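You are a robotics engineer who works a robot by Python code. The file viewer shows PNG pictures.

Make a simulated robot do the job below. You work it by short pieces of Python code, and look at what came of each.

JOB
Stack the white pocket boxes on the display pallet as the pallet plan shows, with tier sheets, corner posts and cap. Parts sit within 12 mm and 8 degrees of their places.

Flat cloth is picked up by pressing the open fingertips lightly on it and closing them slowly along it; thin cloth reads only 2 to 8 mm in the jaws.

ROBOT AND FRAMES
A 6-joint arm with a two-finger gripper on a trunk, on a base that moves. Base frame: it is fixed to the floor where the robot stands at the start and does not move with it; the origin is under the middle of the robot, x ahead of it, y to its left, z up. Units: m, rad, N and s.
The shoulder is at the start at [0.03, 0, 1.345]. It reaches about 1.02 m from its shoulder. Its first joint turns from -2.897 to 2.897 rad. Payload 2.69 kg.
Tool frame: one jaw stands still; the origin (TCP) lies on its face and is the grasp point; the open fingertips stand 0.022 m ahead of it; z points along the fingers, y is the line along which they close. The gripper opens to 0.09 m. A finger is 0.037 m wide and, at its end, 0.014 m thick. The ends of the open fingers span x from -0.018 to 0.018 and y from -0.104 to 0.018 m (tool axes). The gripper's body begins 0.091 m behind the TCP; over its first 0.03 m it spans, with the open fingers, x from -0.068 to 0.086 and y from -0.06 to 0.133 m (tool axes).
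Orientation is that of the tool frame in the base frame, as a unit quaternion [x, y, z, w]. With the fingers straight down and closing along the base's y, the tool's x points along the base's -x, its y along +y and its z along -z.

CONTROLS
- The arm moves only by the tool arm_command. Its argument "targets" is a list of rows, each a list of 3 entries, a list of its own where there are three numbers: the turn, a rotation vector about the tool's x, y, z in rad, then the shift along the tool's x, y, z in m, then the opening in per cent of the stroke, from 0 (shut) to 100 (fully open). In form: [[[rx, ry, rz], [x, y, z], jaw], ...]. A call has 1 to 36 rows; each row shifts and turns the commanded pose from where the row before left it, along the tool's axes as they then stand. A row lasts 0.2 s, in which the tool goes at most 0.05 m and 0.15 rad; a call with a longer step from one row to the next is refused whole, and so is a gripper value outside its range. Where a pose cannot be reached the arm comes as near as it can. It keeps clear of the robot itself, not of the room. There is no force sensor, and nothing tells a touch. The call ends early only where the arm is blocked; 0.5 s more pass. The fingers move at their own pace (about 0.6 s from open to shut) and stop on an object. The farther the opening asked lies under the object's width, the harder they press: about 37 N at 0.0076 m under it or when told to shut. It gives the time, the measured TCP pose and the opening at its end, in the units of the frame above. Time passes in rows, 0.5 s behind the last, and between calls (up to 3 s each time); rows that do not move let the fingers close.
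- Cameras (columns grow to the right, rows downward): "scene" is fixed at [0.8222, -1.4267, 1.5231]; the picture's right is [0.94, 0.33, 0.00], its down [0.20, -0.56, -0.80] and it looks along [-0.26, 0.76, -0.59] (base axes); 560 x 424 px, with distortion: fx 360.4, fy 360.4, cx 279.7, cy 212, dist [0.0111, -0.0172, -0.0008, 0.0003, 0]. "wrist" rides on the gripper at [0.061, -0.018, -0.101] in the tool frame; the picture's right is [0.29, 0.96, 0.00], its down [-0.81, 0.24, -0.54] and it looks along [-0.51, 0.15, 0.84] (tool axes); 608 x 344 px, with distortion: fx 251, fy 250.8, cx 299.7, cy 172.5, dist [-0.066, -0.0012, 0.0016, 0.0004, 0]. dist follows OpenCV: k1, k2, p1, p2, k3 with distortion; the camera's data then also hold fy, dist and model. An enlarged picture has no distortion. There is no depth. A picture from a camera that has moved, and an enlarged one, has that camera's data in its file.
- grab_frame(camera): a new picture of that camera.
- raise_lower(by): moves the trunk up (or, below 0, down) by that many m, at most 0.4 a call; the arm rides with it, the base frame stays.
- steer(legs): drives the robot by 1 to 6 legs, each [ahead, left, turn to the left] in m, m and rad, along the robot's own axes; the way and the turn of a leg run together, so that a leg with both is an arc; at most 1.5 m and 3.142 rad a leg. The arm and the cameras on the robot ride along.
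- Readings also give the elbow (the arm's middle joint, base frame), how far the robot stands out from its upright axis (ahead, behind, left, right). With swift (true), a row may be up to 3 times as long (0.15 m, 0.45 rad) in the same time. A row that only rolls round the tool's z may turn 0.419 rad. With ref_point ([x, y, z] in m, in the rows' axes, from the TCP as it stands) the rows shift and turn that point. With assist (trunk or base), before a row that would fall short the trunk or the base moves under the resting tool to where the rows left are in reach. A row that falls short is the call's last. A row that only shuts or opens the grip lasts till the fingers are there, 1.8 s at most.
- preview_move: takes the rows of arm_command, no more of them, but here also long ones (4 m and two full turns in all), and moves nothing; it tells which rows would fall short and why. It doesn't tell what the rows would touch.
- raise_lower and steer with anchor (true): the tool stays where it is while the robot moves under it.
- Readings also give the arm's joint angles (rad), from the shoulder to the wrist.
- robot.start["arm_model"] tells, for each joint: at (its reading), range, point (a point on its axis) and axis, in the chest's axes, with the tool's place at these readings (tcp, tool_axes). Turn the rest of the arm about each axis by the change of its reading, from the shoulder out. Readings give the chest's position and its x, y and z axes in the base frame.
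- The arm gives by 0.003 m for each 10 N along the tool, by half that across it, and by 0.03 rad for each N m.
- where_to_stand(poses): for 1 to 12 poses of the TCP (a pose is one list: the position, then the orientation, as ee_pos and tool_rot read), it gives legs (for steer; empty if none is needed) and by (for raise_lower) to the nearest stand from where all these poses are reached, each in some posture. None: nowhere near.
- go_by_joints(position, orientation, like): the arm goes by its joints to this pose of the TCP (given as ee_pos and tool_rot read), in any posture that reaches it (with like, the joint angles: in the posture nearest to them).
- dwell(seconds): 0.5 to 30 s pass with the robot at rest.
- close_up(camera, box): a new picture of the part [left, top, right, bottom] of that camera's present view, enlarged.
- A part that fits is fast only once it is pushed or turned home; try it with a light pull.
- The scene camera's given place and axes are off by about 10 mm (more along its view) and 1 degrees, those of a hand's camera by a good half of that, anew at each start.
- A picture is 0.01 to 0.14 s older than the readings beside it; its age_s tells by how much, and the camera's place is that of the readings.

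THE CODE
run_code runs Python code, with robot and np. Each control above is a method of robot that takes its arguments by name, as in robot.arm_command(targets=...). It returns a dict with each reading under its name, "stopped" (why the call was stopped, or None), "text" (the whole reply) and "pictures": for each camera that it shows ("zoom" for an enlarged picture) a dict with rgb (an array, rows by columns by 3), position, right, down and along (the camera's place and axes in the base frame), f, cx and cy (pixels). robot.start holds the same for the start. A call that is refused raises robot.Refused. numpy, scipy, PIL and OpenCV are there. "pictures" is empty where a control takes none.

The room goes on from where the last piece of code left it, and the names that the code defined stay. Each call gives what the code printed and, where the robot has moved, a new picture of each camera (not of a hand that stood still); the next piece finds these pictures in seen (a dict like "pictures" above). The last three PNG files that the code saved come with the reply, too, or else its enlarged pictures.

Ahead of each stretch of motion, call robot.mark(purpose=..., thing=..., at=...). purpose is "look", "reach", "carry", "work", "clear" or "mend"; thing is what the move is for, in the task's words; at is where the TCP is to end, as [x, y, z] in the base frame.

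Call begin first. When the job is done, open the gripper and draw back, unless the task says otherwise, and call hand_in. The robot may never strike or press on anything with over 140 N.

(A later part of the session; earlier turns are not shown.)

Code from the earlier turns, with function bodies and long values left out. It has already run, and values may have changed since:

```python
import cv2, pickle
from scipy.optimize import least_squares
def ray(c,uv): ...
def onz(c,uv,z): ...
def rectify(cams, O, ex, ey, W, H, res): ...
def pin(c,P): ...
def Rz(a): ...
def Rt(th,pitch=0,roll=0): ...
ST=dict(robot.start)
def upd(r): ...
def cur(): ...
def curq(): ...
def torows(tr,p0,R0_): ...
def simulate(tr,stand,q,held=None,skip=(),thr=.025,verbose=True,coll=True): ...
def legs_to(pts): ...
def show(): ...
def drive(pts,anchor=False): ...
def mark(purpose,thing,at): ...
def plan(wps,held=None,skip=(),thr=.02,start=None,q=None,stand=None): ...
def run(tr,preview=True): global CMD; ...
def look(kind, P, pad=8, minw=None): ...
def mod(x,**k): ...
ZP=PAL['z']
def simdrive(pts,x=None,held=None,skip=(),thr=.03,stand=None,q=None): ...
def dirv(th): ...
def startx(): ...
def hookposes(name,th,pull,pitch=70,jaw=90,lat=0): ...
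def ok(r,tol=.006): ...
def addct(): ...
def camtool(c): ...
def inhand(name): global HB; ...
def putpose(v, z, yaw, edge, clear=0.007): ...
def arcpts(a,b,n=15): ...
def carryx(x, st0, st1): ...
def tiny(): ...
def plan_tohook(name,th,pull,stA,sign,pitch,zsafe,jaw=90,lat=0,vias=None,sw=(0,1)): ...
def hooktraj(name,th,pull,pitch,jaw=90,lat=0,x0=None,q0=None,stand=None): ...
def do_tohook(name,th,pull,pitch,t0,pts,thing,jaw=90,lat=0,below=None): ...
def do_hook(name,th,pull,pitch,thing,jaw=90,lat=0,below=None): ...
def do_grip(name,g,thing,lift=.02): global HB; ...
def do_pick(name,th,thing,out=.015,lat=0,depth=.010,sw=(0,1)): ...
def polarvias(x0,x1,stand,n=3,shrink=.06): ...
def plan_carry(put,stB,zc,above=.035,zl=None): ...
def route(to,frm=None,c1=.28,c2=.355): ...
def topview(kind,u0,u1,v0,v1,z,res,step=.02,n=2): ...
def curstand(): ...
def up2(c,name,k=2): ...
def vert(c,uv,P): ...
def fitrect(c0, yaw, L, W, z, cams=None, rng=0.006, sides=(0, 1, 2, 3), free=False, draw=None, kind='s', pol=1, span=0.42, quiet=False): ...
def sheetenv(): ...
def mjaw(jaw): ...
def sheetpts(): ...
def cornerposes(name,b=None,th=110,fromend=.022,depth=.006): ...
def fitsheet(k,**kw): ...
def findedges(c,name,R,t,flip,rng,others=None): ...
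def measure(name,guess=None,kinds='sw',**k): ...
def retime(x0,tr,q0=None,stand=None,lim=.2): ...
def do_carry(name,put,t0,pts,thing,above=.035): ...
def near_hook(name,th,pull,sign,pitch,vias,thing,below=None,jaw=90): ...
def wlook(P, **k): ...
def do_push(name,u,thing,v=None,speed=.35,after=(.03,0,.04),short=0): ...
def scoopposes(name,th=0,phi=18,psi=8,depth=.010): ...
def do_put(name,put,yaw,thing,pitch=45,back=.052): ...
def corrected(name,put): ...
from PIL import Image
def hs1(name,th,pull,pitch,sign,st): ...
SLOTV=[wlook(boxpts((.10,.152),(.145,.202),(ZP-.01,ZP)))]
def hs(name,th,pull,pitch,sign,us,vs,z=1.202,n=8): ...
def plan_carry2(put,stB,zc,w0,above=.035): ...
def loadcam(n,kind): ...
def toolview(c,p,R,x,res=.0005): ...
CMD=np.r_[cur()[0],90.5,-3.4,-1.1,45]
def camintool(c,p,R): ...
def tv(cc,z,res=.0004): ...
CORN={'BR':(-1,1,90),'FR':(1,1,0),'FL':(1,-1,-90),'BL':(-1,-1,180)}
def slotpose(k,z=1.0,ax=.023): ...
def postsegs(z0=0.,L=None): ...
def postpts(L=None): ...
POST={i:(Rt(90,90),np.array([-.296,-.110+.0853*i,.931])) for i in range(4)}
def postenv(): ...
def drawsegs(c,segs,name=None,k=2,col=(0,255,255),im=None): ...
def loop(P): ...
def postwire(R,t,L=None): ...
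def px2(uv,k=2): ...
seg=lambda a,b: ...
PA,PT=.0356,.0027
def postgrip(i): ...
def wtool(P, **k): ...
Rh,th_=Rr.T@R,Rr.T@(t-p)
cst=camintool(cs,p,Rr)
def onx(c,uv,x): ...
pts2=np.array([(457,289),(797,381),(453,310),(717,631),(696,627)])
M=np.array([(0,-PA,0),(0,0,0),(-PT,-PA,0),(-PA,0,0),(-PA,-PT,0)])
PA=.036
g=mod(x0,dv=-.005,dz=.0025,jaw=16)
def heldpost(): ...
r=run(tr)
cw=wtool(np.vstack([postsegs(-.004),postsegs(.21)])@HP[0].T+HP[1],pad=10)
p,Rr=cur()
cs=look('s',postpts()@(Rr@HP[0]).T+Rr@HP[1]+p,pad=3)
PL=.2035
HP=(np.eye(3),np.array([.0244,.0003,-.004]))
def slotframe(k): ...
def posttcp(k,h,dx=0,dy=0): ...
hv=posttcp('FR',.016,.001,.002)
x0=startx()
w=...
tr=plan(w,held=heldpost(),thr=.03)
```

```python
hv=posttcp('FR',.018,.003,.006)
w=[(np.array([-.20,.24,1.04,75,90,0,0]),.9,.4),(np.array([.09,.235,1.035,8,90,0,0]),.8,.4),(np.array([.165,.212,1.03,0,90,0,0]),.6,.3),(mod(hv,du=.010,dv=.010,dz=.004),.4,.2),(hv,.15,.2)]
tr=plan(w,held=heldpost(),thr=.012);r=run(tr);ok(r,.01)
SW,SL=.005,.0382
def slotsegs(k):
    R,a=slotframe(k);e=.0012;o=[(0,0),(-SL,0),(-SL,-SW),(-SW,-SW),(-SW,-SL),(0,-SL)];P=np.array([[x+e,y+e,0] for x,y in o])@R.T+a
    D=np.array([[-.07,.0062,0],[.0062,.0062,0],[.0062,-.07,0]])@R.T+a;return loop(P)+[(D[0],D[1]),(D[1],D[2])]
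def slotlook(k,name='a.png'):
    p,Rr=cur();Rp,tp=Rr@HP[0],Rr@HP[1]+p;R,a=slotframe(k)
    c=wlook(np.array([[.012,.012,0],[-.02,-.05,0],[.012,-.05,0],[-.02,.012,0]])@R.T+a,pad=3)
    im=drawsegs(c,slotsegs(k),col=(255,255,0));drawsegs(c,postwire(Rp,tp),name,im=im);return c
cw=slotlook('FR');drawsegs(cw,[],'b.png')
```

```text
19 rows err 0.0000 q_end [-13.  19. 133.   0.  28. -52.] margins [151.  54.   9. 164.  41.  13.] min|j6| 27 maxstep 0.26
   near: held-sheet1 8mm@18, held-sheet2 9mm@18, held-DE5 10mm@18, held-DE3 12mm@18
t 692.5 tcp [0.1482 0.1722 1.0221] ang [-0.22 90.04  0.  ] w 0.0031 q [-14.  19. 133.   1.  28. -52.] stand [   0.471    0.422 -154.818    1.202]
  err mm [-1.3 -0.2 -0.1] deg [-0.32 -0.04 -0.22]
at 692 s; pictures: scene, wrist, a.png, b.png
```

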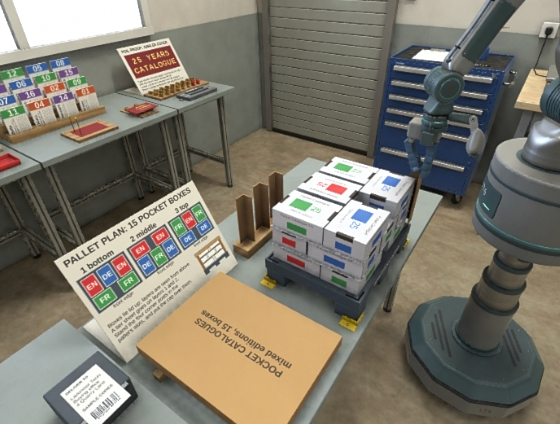

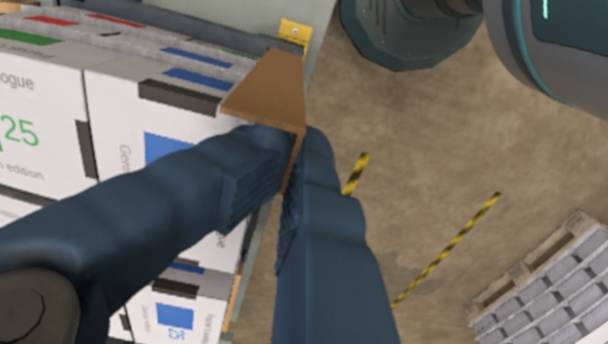

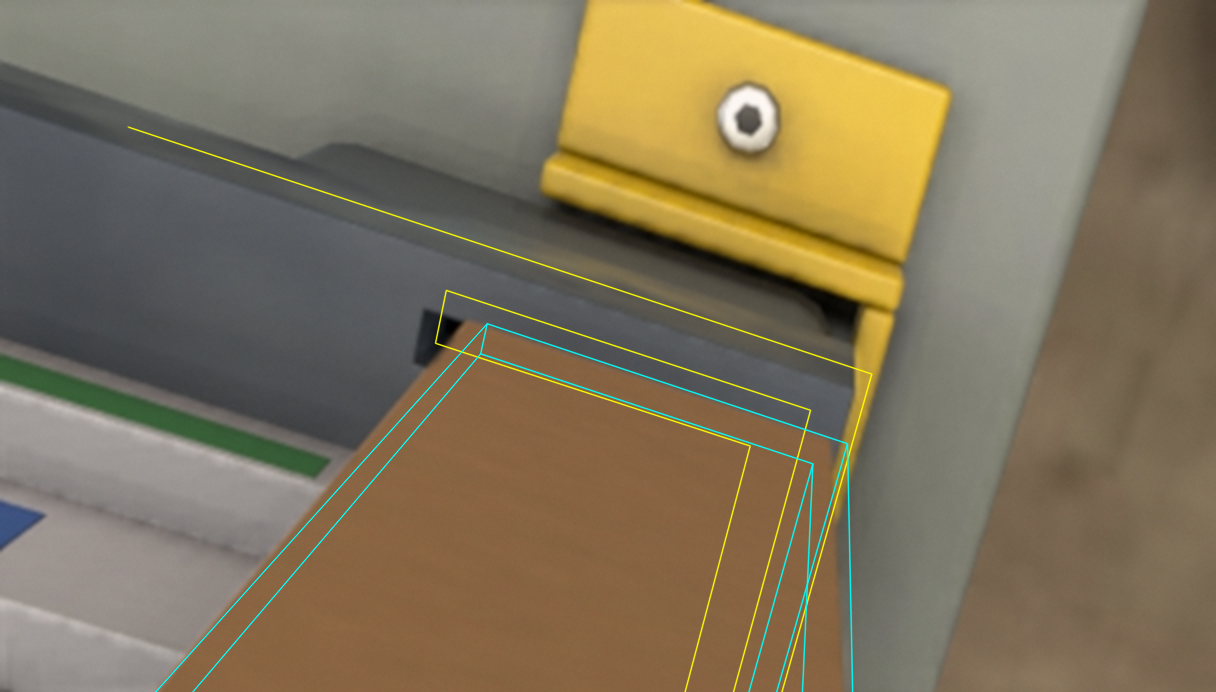

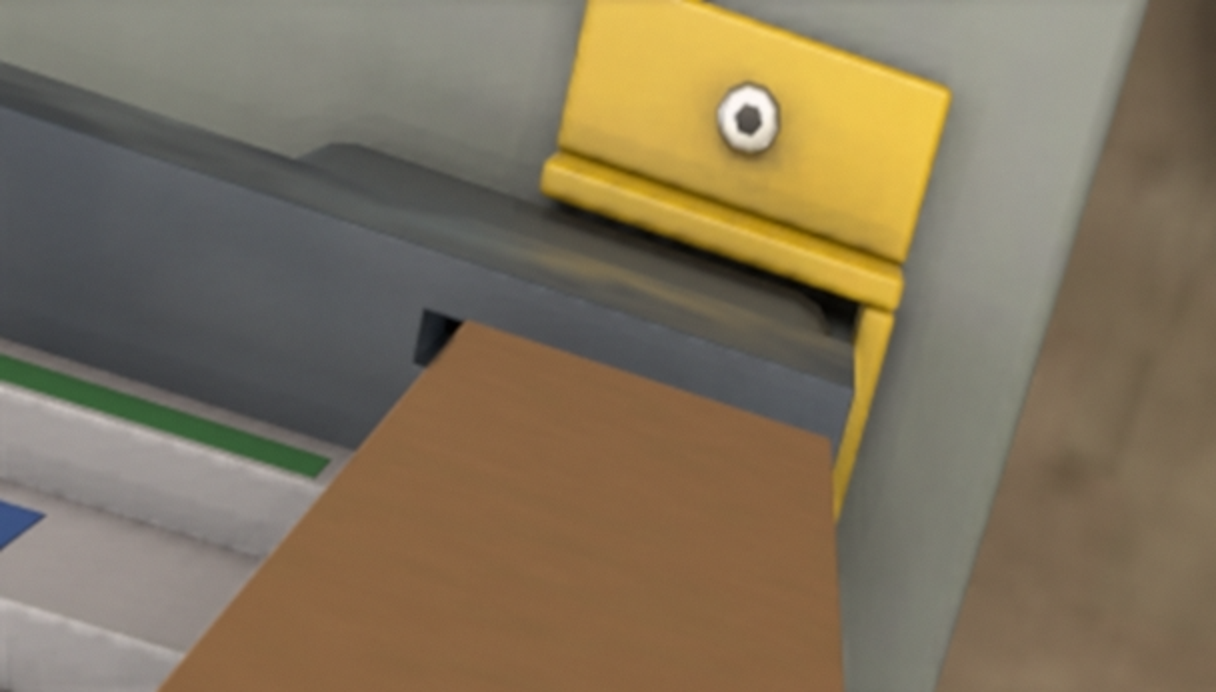

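```python
def rel(c,k,uvs,z):
    R,a=slotframe(k);return np.array([R.T@(onz(c,px2(uv),z)-a) for uv in uvs])[:,:2]*1000
zb=(cur()[1]@(HP[1]+[0,0,PL])+cur()[0])[2];print(zb)
print('slot end',rel(cw,'FR',[(425,309),(413,362)],ZP).round(2));print('deck',rel(cw,'FR',[(0,104),(420,243),(852,388)],ZP).round(2));print('post',rel(cw,'FR',[(468,320),(829,438)],zb).round(2))
R,a=slotframe('FR');ims=[]
for c in(SLOTV[0],cw):
    im=rectify([c],a+R@[.015,-.05,0],R[:,1],-R[:,0],.065,.065,.0001);ims.append(im)
R,a=slotframe('FL');c=look('s',np.array([[.012,.012,0],[-.045,-.045,0],[.012,-.045,0],[-.045,.012,0]])@R.T+a,pad=2,minw=40)
im=rectify([c],a+R@[.015,-.05,0],R[:,1],-R[:,0],.065,.065,.0001)
ims=[ims[0],im]
for im in ims:
    for t in range(0,650,50):cv2.line(im,(t,0),(t,12),(255,255,0));cv2.line(im,(0,t),(12,t),(255,255,0))
Image.fromarray((np.clip(np.hstack(ims)*1.8,0,255)).astype(np.uint8)).save('a.png')
```

```text
0.8224665944078039
slot end [[ -1.08 -38.64]
 [ -6.16 -38.76]]
deck [[  4.53 -82.25]
 [  4.53 -40.39]
 [  4.36   4.71]]
post [[  1.62 -32.82]
 [  1.66   3.14]]
at 692 s; pictures: a.png
```

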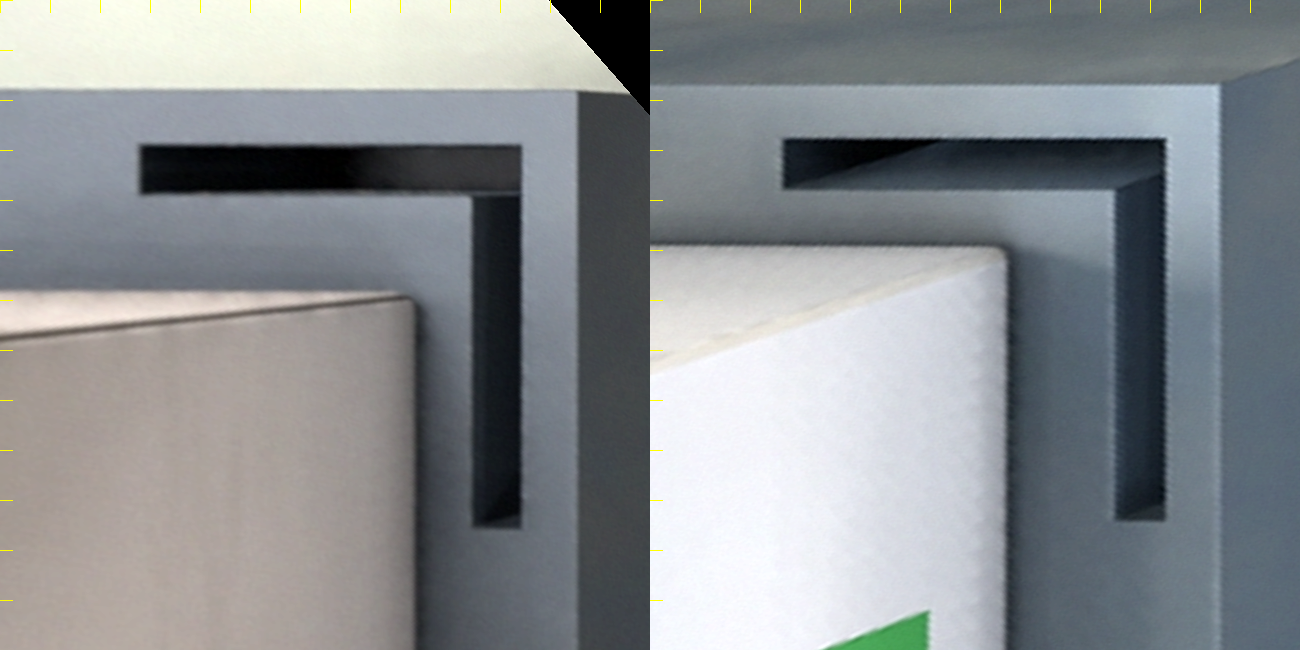

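```python
def relmove(ds,jaws=None,yaw=0):
    # purely relative rows; ds: shifts in the table frame, one per row
    global CMD
    R=cur()[1];jaws=jaws or [CMD[6]]*len(ds);rows=[[[0,0,float(yaw/len(ds))],(R.T@np.array(d)).tolist(),float(j)] for d,j in zip(ds,jaws)]
    r=upd(robot.arm_command(targets=rows));CMD=CMD.copy();CMD[:3]+=np.sum(ds,0);CMD[6]=jaws[-1];CMD[3]-=np.degrees(yaw);show();return r
def approach(k,dx,dy,dh,yaw=0):
    R,a=slotframe(k);lat=R@[dx,dy,0];dz=np.array([0,0,-dh]);return relmove([lat*f+dz*g for f,g in zip((.3,.45,.25,0),(.1,.3,.4,.2))],yaw=yaw)
def footz(): return (cur()[1]@(HP[1]+[0,0,PL])+cur()[0])[2]
r=approach('FR',-.0038,-.00486,footz()-ZP-.0028);print(footz()-ZP)
cw=slotlook('FR');drawsegs(cw,[],'a.png')
R,a=slotframe('FR');cs=look('s',np.array([[.012,.012,0],[-.045,-.045,-.03],[.012,-.045,0],[-.045,.012,0]])@R.T+a,pad=2,minw=40);drawsegs(cs,[],'b.png')
```

```text
t 693.5 tcp [0.1454 0.1695 1.0052] ang [-0.22 90.04  0.  ] w 0.0031 q [-14.  21. 133.   0.  26. -52.] stand [   0.471    0.422 -154.818    1.202]
0.0008357235979999933
at 694 s; pictures: scene, wrist, a.png, b.png
```

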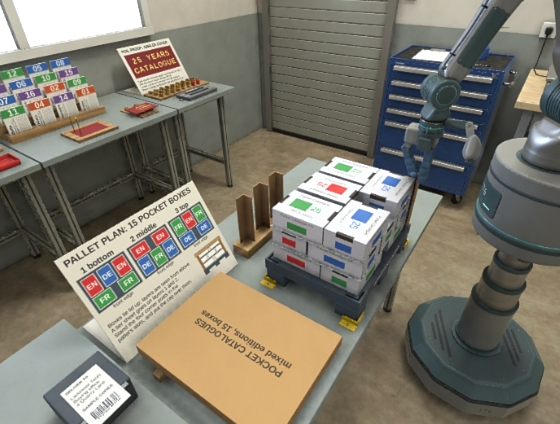

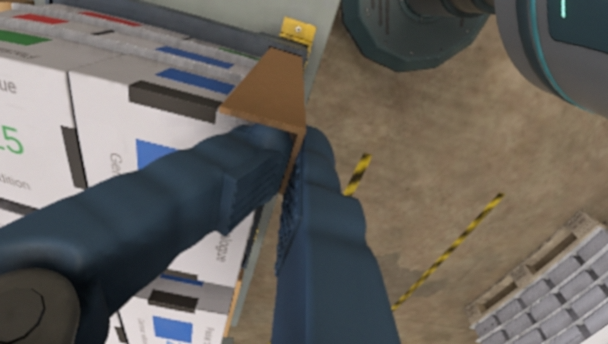

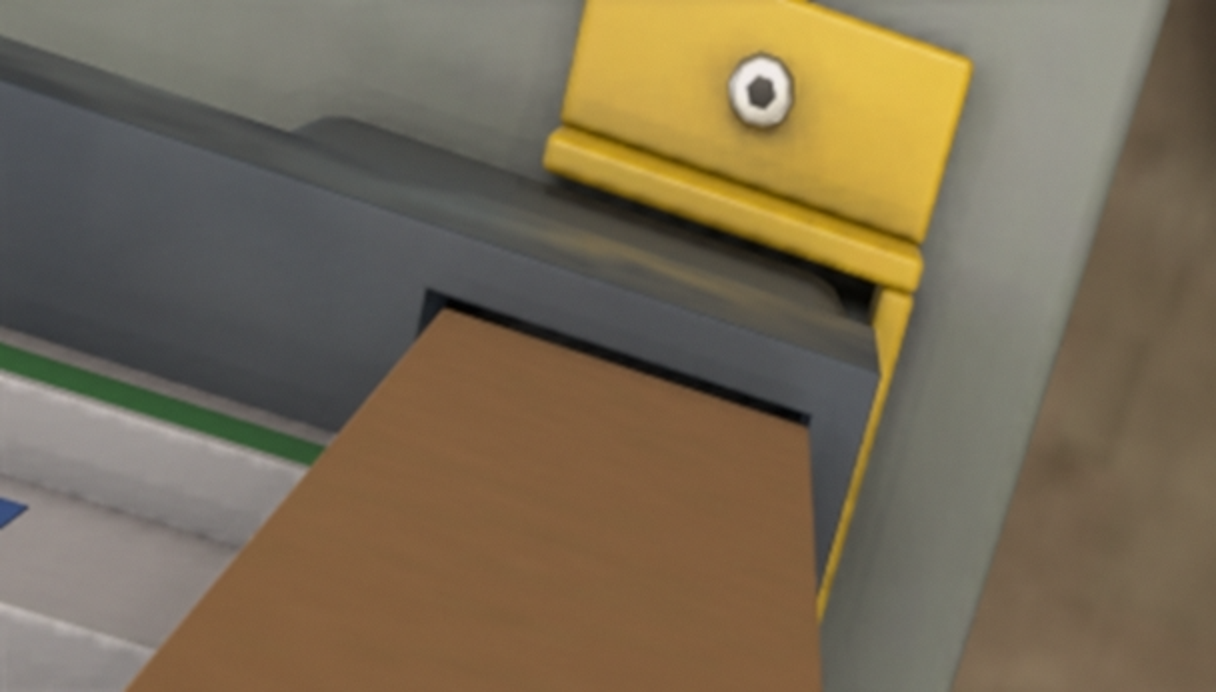

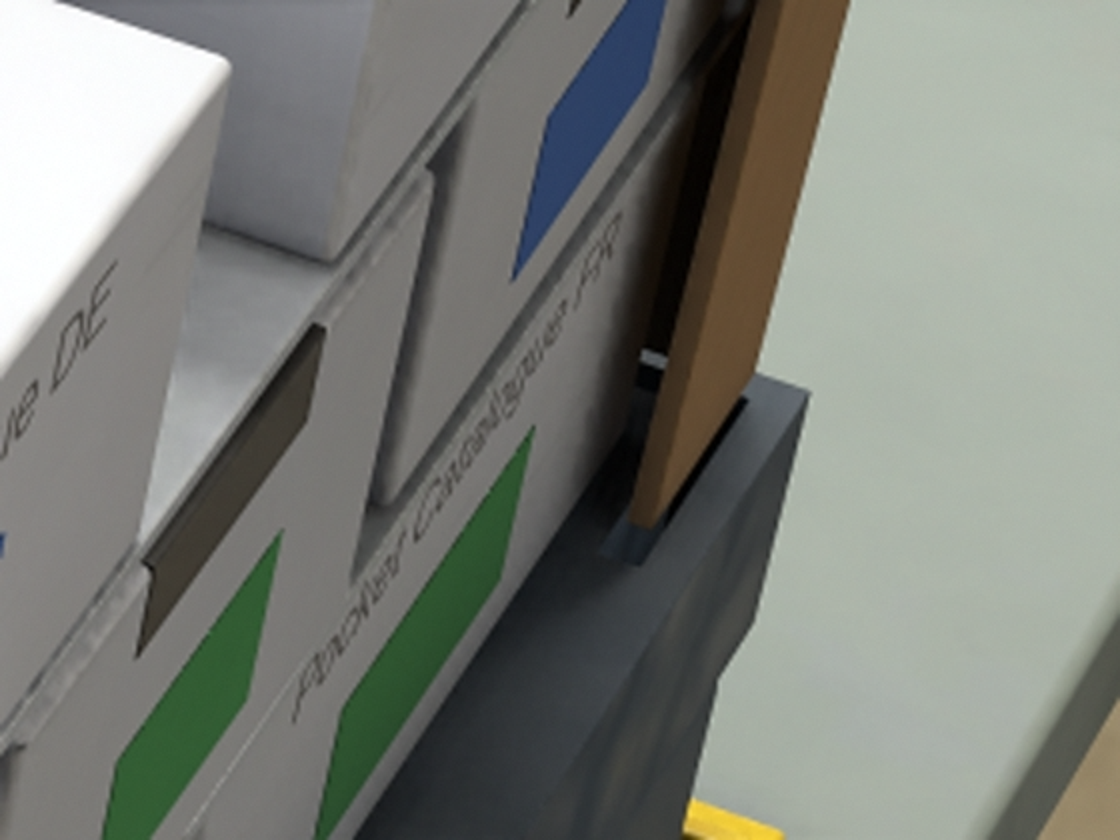

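```python
def solve(k,cw,slot,post,cs=None,sp=None,h0=None):
    S_=rel(cw,k,slot,ZP);print('slot',S_.round(2).tolist())
    for h in([h0] if h0 is not None else(.001,.003,.005)):
        P=rel(cw,k,post,ZP+h);d=np.array([P[:,0].mean()-(S_[:,0].mean()-1.1),P[:,1].mean()-S_[:,1].mean()]);yaw=np.degrees((P[1,0]-P[0,0])/(P[1,1]-P[0,1])-(S_[1,0]-S_[0,0])/(S_[1,1]-S_[0,1]))
        print('h',h,'post',P.round(2).tolist(),'off',d.round(2),'yaw %.2f'%yaw, '' if cs is None else (rel(cs,k,sp[1],ZP+h)-rel(cs,k,sp[0],ZP)).round(2).tolist())
    return d
solve('FR',cw,[(428,288),(811,415)],[(444,308),(808,426)],cs,([(642,567),(599,556)],[(657,528),(634,524)]))
```

```text
slot [[-0.01, -37.49], [-0.1, 0.58]]
h 0.001 post [[-1.1, -35.57], [-0.99, 0.55]] off [0.11 0.94] yaw 0.32 [[6.69, -0.72], [6.68, 1.61]]
h 0.003 post [[-0.83, -35.41], [-0.71, 0.47]] off [0.39 0.99] yaw 0.32 [[3.99, -0.18], [3.99, 2.15]]
h 0.005 post [[-0.55, -35.24], [-0.44, 0.4]] off [0.66 1.03] yaw 0.32 [[1.3, 0.36], [1.3, 2.7]]
at 694 s; pictures: none, as the robot has not moved
```

```python
def insert(k,dx,dy,dh,yaw=0):
    R,a=slotframe(k);lat=R@[dx,dy,0];dz=np.array([0,0,-dh]);return relmove([lat*f+dz*g for f,g in zip((.7,.3,0,0,0),(.05,.15,.25,.35,.2))],yaw=yaw)
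r=insert('FR',-.0006,-.0011,.0125);print(footz()-ZP)
cw=slotlook('FR');drawsegs(cw,[],'a.png')
R,a=slotframe('FR');cs=look('s',np.array([[.012,.012,0],[-.045,-.045,-.03],[.012,-.045,0],[-.045,.012,0]])@R.T+a,pad=2,minw=40);drawsegs(cs,[],'b.png')
c=look('s',np.array([[.1,.14,.97],[.17,.2,1.03]]),pad=2,minw=40);drawsegs(c,[],'n.png')
```

```text
t 695.0 tcp [0.1436 0.1688 0.9942] ang [-0.22 90.04  0.  ] w 0.0031 q [-14.  23. 133.   1.  24. -52.] stand [   0.471    0.422 -154.818    1.202]
-0.010164276402000127
at 695 s; pictures: scene, wrist, a.png, b.png, n.png
```

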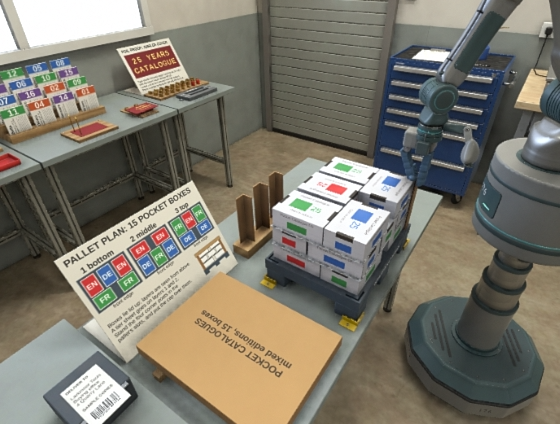

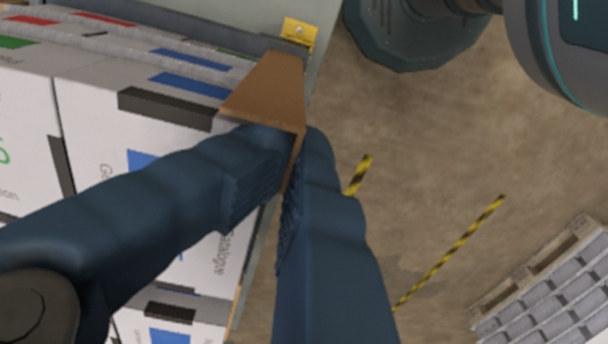

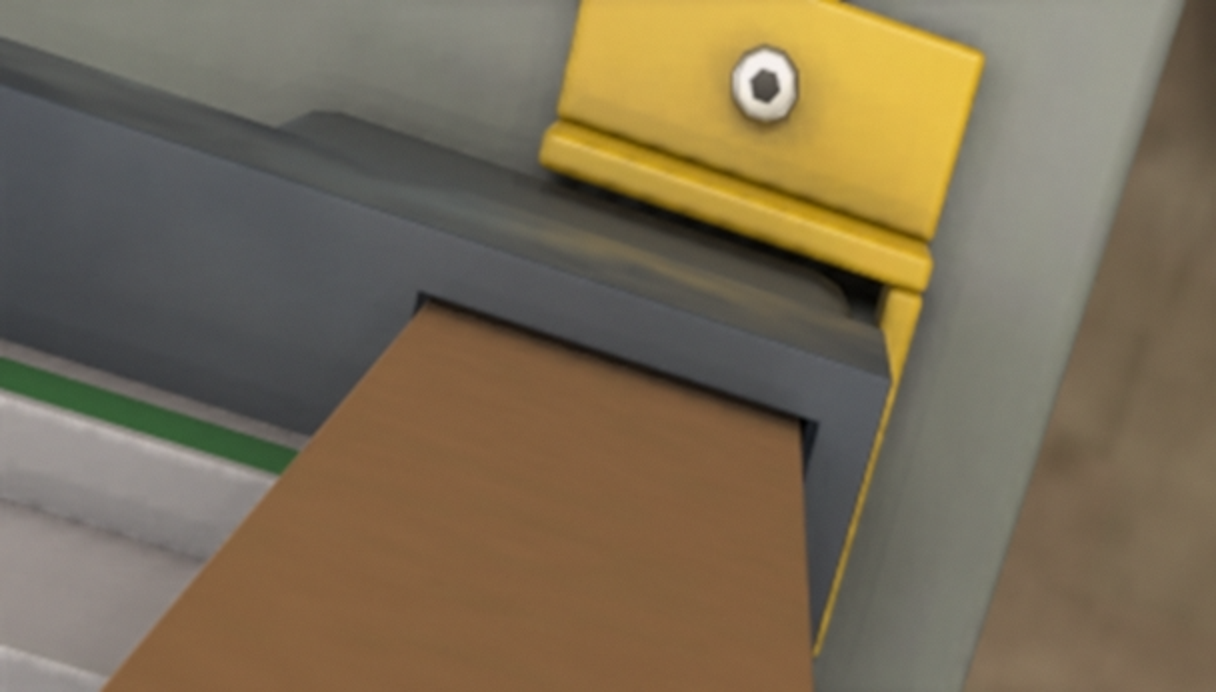

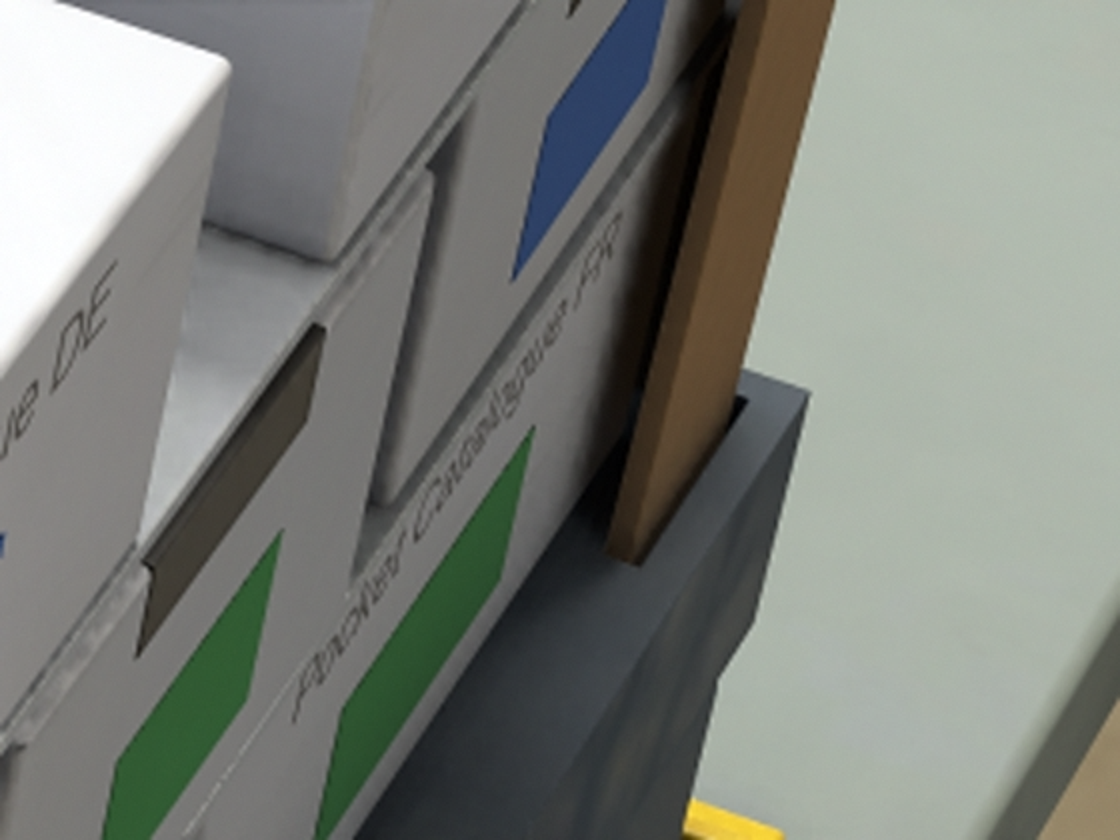

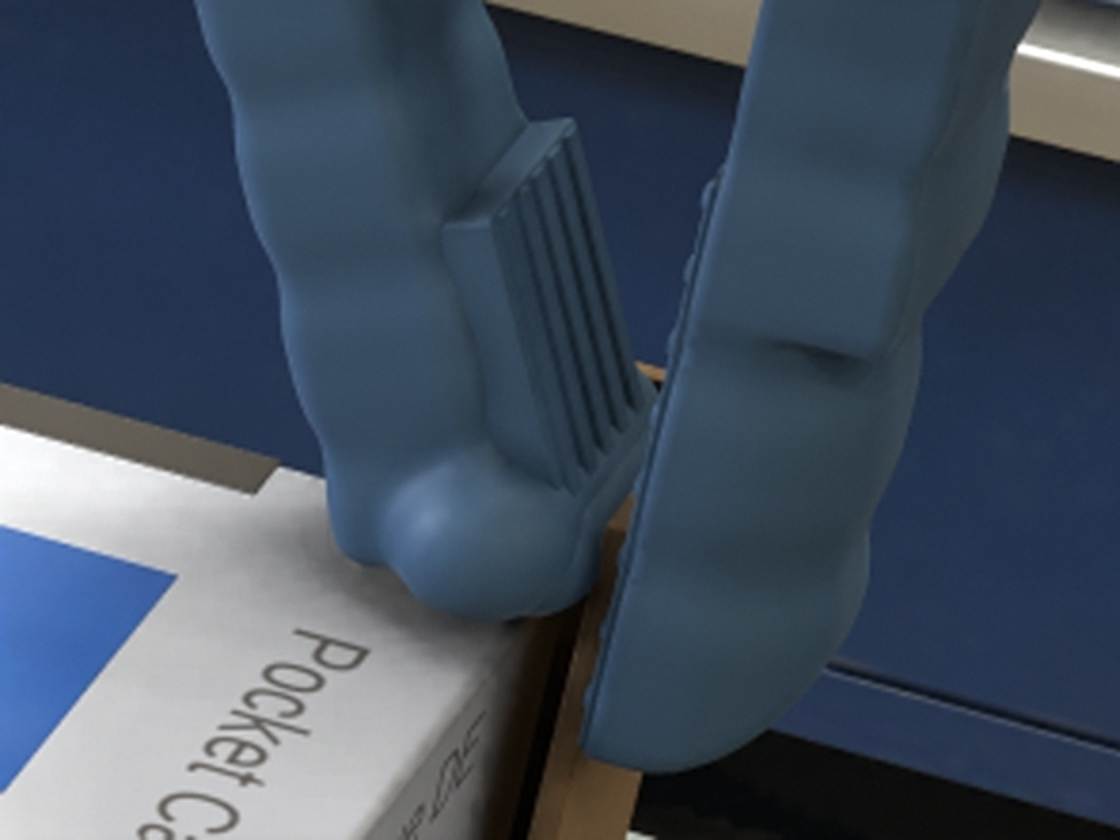

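```python
def release(k):
    R,a=slotframe(k);up=np.array([0,0,1.]);Z=np.zeros(3);mark('clear','corner post',cur()[0]+up*.05)
    return relmove([up*.001,up*.001,Z,Z,Z,up*.006+R[:,1]*.002,up*.018+R[:,1]*.001,up*.018,up*.007],[9,9,9,9,9,10,16,22,22])
r=release('FR')
R,a=slotframe('FR');tp=a+[0,0,.177]
cs=look('s',np.vstack([postsegs(-.015),postsegs(.015)])@R.T+tp,pad=2,minw=40);drawsegs(cs,loop(postsegs()@R.T+tp),'b.png')
cw=wlook(np.vstack([postsegs(-.005),postsegs(.18)])@R.T+tp,pad=6);drawsegs(cw,loop(postsegs()@R.T+tp),'a.png')
```

```text
t 697.2 tcp [0.1462 0.1684 1.0467] ang [-0.22 90.11  0.  ] w 0.0199 q [-14.  16. 132.   0.  32. -51.] stand [   0.471    0.422 -154.818    1.202]
at 697 s; pictures: scene, wrist, b.png, a.png
```

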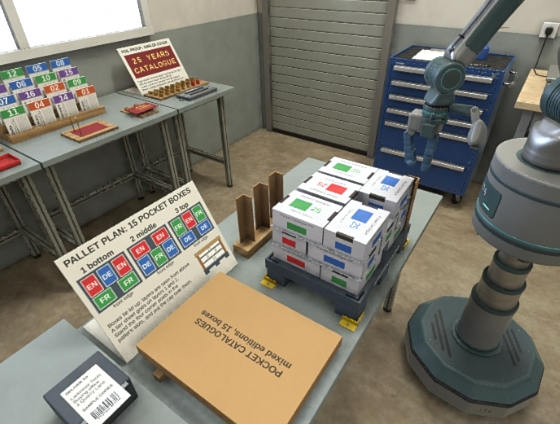

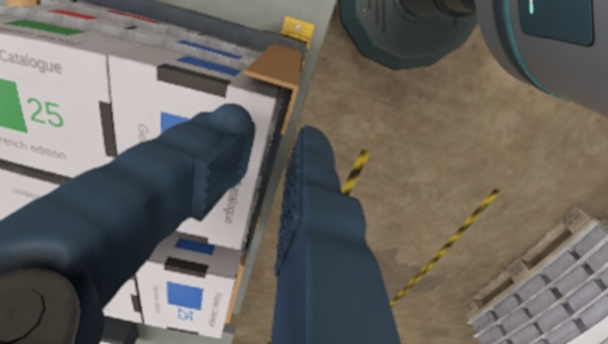

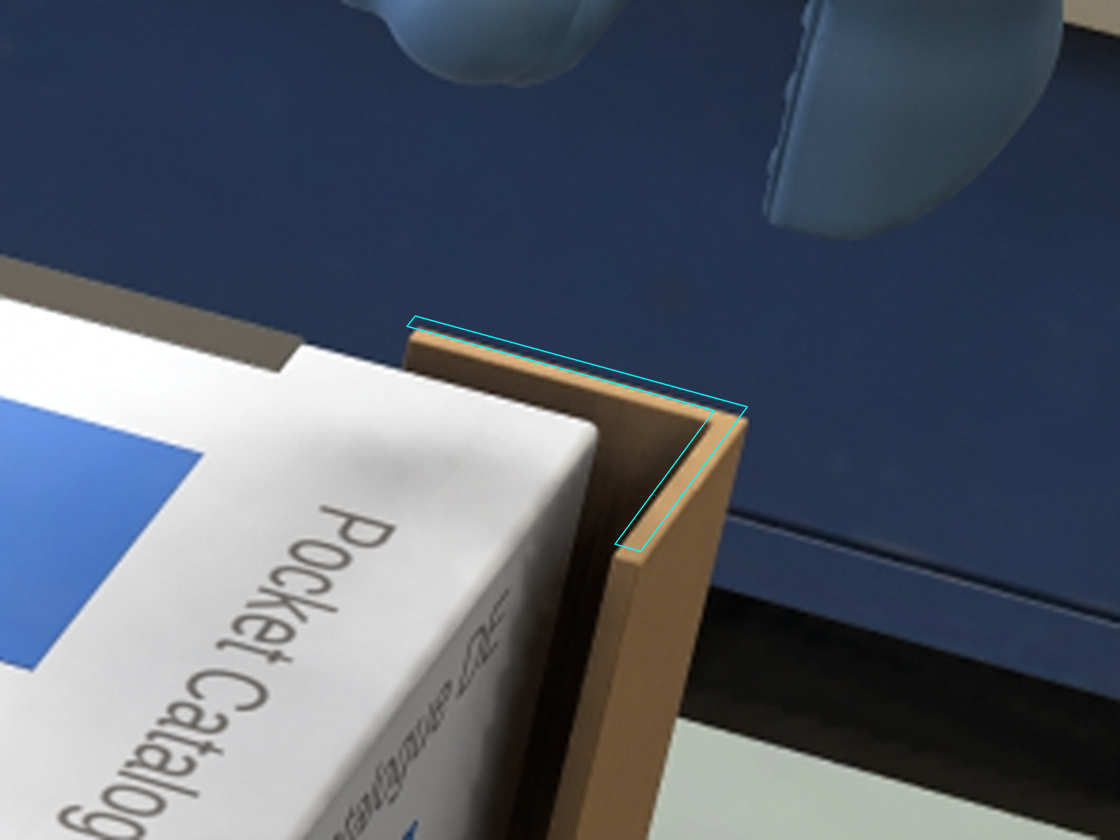

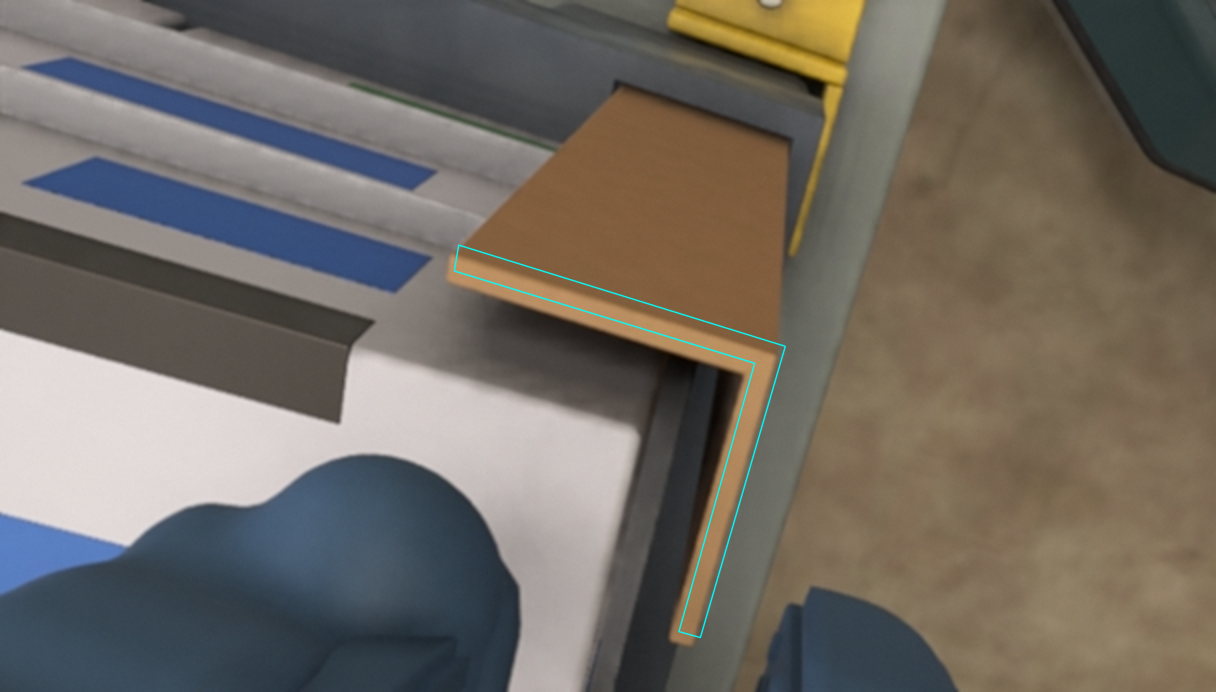

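```python
PL=.2025;ZPT=.981
def placed(k):
    R,a=slotframe(k);POST[k]=(R,np.array([a[0],a[1],ZPT]));postenv()
placed('FR')
def topost(i,stP,vias=(),z=1.035,th=90,go=True):
    st0=curstand();stP=(*stP,st0[3]);xa=mod(postgrip(i),z=z,dv=.005,th=th);xb=carryx(xa,stP,st0);print(xb)
    t0=plan(list(vias)+[(xb,1,.3)],thr=.03);o=simulate(t0,st0,curq(),verbose=False);simdrive([stP[:3]],x=xb,q=o[0][-1]);print(legs_to([stP[:3]]))
    if not go:return t0
    assert o[1]<1e-3 and o[2].min()>.08
    mark('reach','corner post',postgrip(i));r=run(t0);ok(r,.01);r=drive([stP[:3]]);assert not r['stopped']
    R,t=POST[i];cw=wlook(np.vstack([postsegs(-.01),postsegs(.04)])@R.T+t,pad=10);drawsegs(cw,loop(postsegs()@R.T+t),'a.png');return cw
cw=topost(2,(.465,.35,-155))
```

```text
[-0.2669  0.1363  1.035  90.1816 90.      0.     22.    ]
13 rows err 0.0000 q_end [   4.   68.   35.    0.   77. -159.] margins [152.  50.  17. 164.  38.  13.] min|j6| 33 maxstep 0.22
drive: top 0.27 frame 0.36 bench 1.01 {} end tcp [-0.2743  0.0665  1.035 ]
[[0.036426770958524764, 0.06255846973907614, -0.0031701036901825787]]
t 700.8 tcp [-0.2661  0.1351  1.0341] ang [90.41 90.21  0.  ] w 0.0199 q [   4.   66.   39.   -0.   75. -159.] stand [   0.467    0.422 -154.818    1.201]
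  err mm [ 0.9 -1.1 -0.9] deg [0.21 0.14 0.23]
t 702.4 tcp [-0.269   0.0657  1.0344] ang [90.07 90.1   0.  ] w 0.0199 q [   4.   65.   39.   -0.   75. -159.] stand [   0.467    0.35  -155.219    1.2  ]
at 702 s; pictures: scene, wrist, a.png
```

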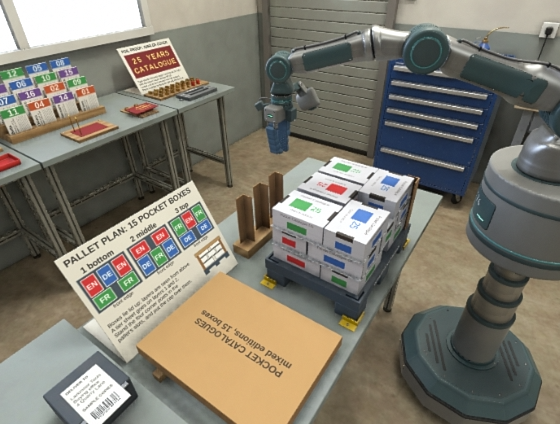

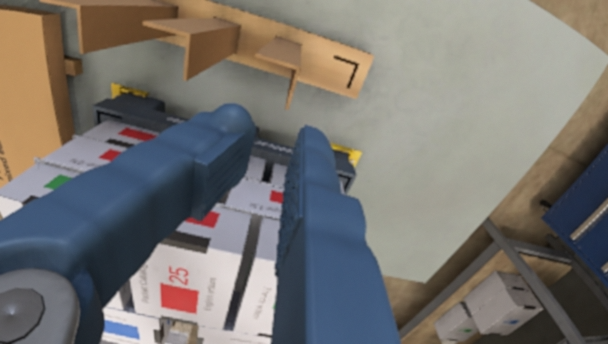

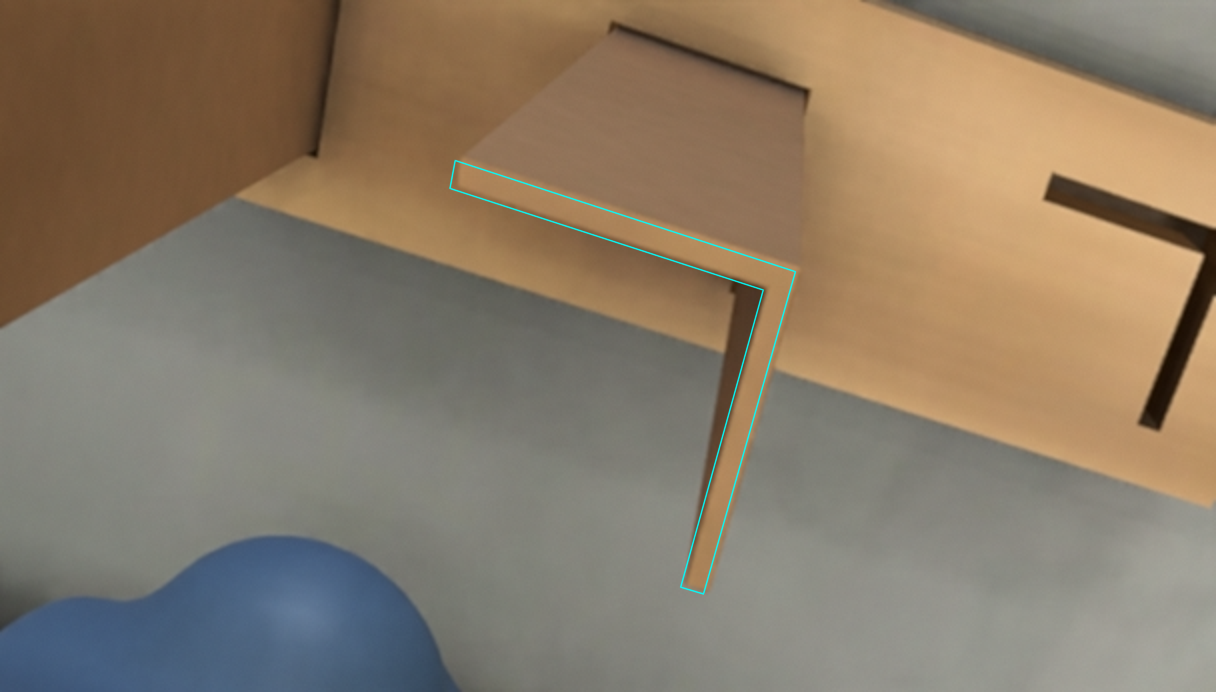

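```python
def pickpost(i,k,d=(0,0,0),zl=1.0):
    global HP
    g=postgrip(i);g[:3]+=d;g[3]=CMD[3]+(90-CMD[3]+180)%360-180;mark('reach','corner post',g)
    tr=plan([(mod(g,dv=.005,dz=.035),.7,.2),(mod(g,dv=.005),.3,.1),(mod(g,jaw=16),1,.05,.3),(mod(g,jaw=0),1,.05,.3),(mod(g,jaw=0),1,.05,.7),(mod(g,dz=.04,jaw=0),.35,.2),(mod(g,z=zl,jaw=0),.7,.2)],thr=.012,skip=['post%dA'%i,'post%dB'%i])
    r=run(tr);ok(r);assert .0015<ST['width']<.005
    del POST[i];postenv();HP=(np.eye(3),np.array([.0244,.0003,-.004]))
    cw=wtool(np.vstack([postsegs(-.004),postsegs(.21)])@HP[0].T+HP[1],pad=10);drawsegs(cw,postwire(*HP),'a.png');return cw
cw=pickpost(2,'BR',(-.0003,.0003,0))
```

```text
16 rows err 0.0000 q_end [   4.   71.   34.    0.   75. -159.] margins [160.  42.  32. 164.  40.  12.] min|j6| 69 maxstep 0.05
t 711.2 tcp [-0.2734  0.0618  1.001 ] ang [90.19 90.08  0.  ] w 0.0028 q [   4.   69.   37.   -0.   73. -159.] stand [   0.467    0.35  -155.219    1.2  ]
  err mm [ 1.2 -0.   1. ] deg [0.08 0.24 0.19]
at 711 s; pictures: scene, wrist, a.png
```

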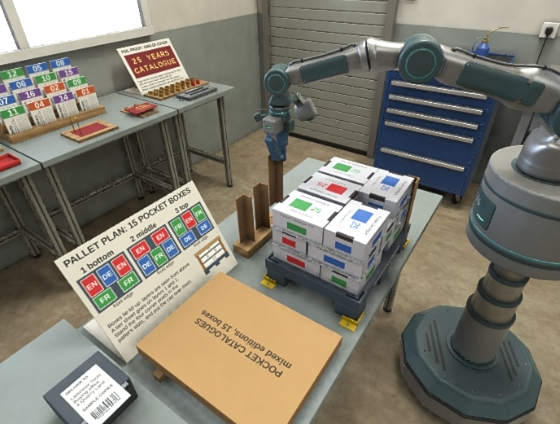

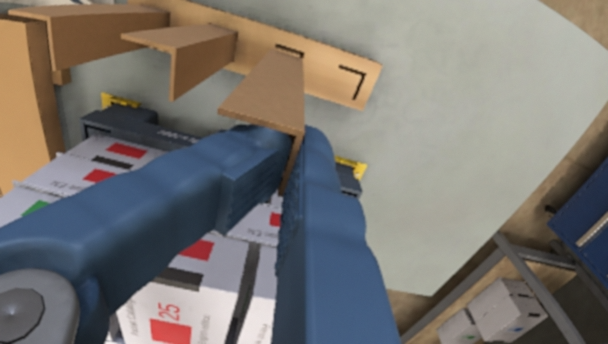

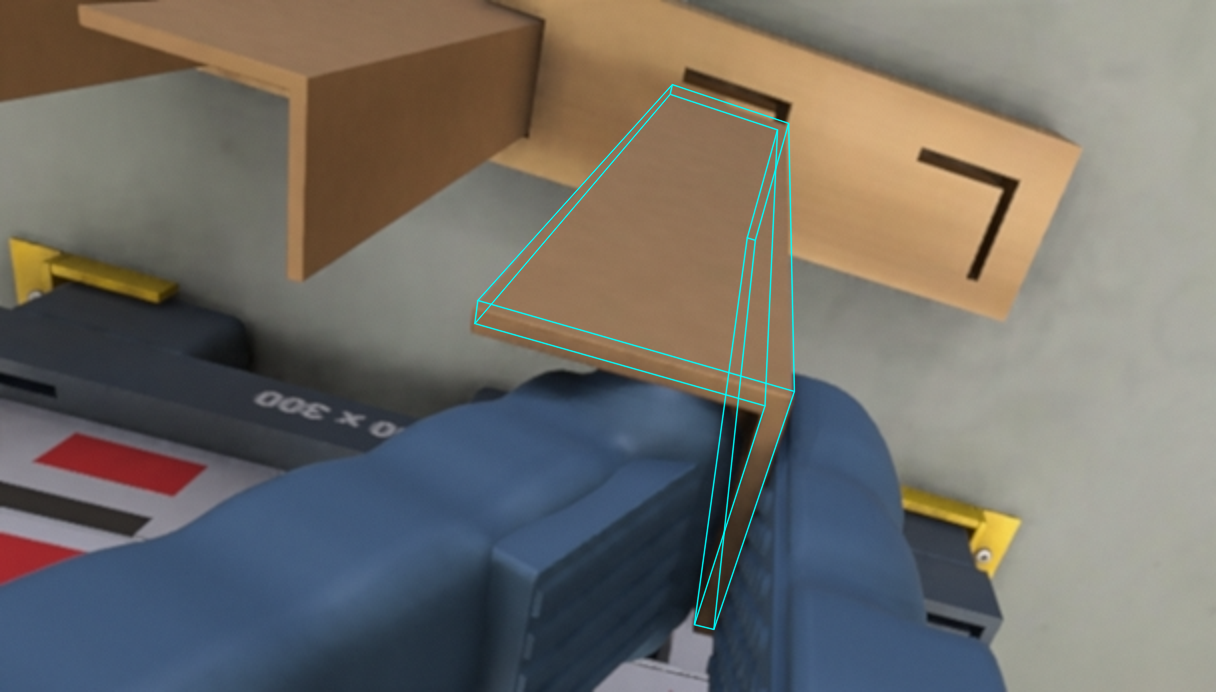

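```python
HP=(np.eye(3),np.array([.0236,.0003,-.0044]))
hv=posttcp('BR',.018,.003,.005);mark('carry','corner post',posttcp('BR',-.008))
w=[(np.array([-.21,.20,1.028,86,90,0,0]),.9,.4),(mod(hv,du=-.012,dv=.009,dz=.004,th=89),.55,.2),(hv,.15,.2)]
tr=plan(w,held=heldpost(),thr=.015);o=simulate(tr,curstand(),curq(),verbose=False);assert o[2].min()>.07
r=run(tr);ok(r,.01);print(footz()-ZP);cw=slotlook('BR');drawsegs(cw,[],'a.png')
```

```text
11 rows err 0.0000 q_end [  11.   39.   95.    0.   46. -167.] margins [151.  50.  39. 164.  43.   5.] min|j6| 46 maxstep 0.21
   near: held-sheet1 9mm@10, held-sheet2 10mm@10, held-EN4 10mm@10, held-EN2 10mm@10, held-FR5 12mm@10
t 714.1 tcp [-0.1235  0.1984  1.022 ] ang [89.94 89.9   0.  ] w 0.0028 q [  11.   39.   95.    0.   46. -166.] stand [   0.467    0.352 -155.219    1.201]
  err mm [-0.3 -0.1  1.2] deg [-0.1  -0.13 -0.06]
0.01911644020549863
at 714 s; pictures: scene, wrist, a.png
```

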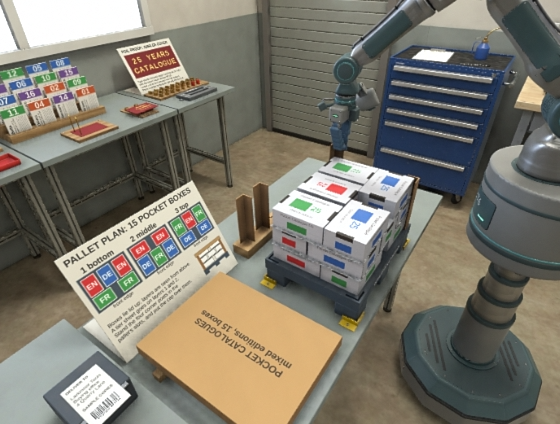

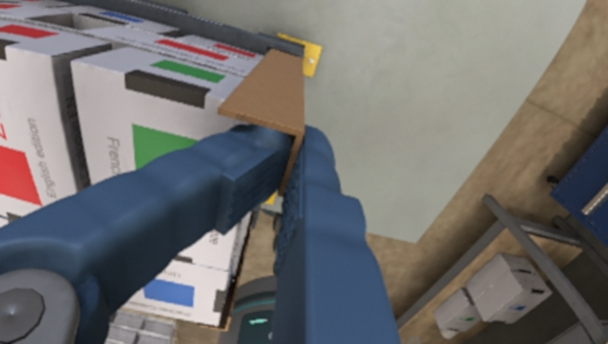

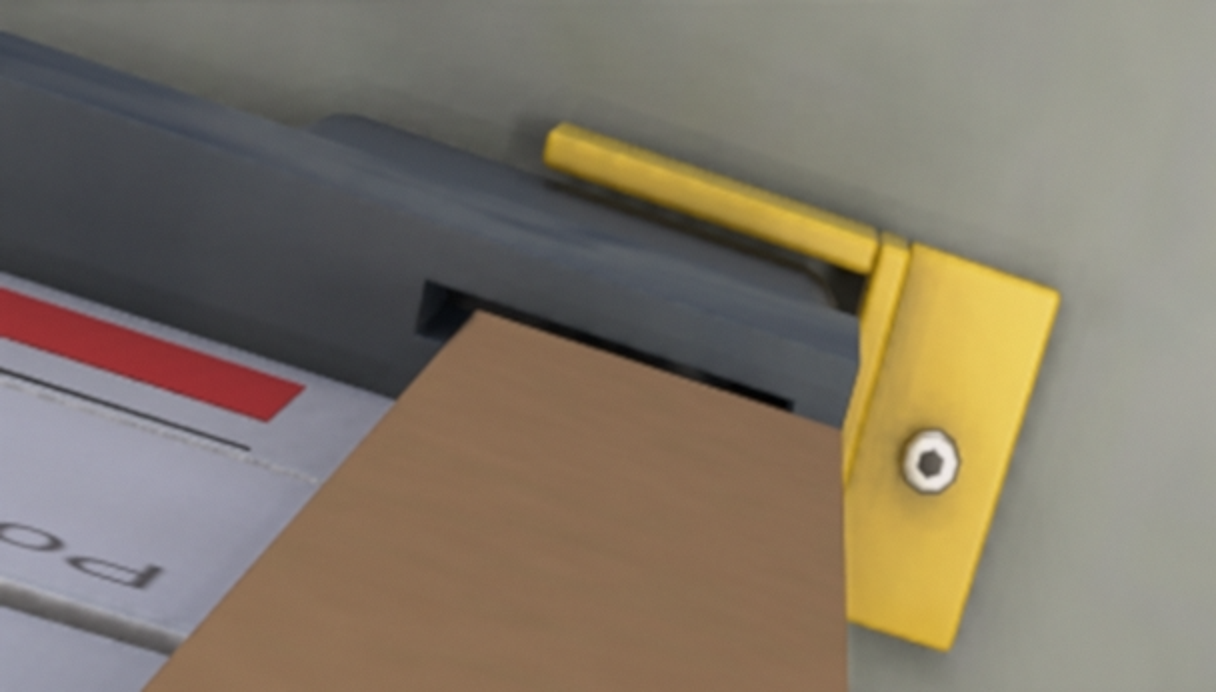

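```python
d=solve('BR',cw,[(427,279),(795,401)],[(477,310),(841,429)],h0=footz()-ZP)
r=approach('BR',-d[0]/1000,-d[1]/1000,.0182-.003);print(footz()-ZP)
cw=slotlook('BR');drawsegs(cw,[],'a.png')
p,Rr=cur();cs=look('s',np.vstack([postsegs(-.01),postsegs(.04)])@Rr.T+Rr@HP[1]+p,pad=2,minw=40);drawsegs(cs,postwire(Rr,Rr@HP[1]+p),'b.png')
```

```text
slot [[1.44, -38.83], [1.45, -0.26]]
h 0.01911644020549863 post [[2.78, -31.87], [2.92, 4.23]] off [2.5  5.73] yaw 0.19 
t 715.4 tcp [-0.121   0.1919  1.0054] ang [89.94 89.9   0.  ] w 0.0028 q [  10.   40.   96.    0.   44. -166.] stand [   0.467    0.352 -155.219    1.201]
0.0025164402054986823
at 715 s; pictures: scene, wrist, a.png, b.png
```

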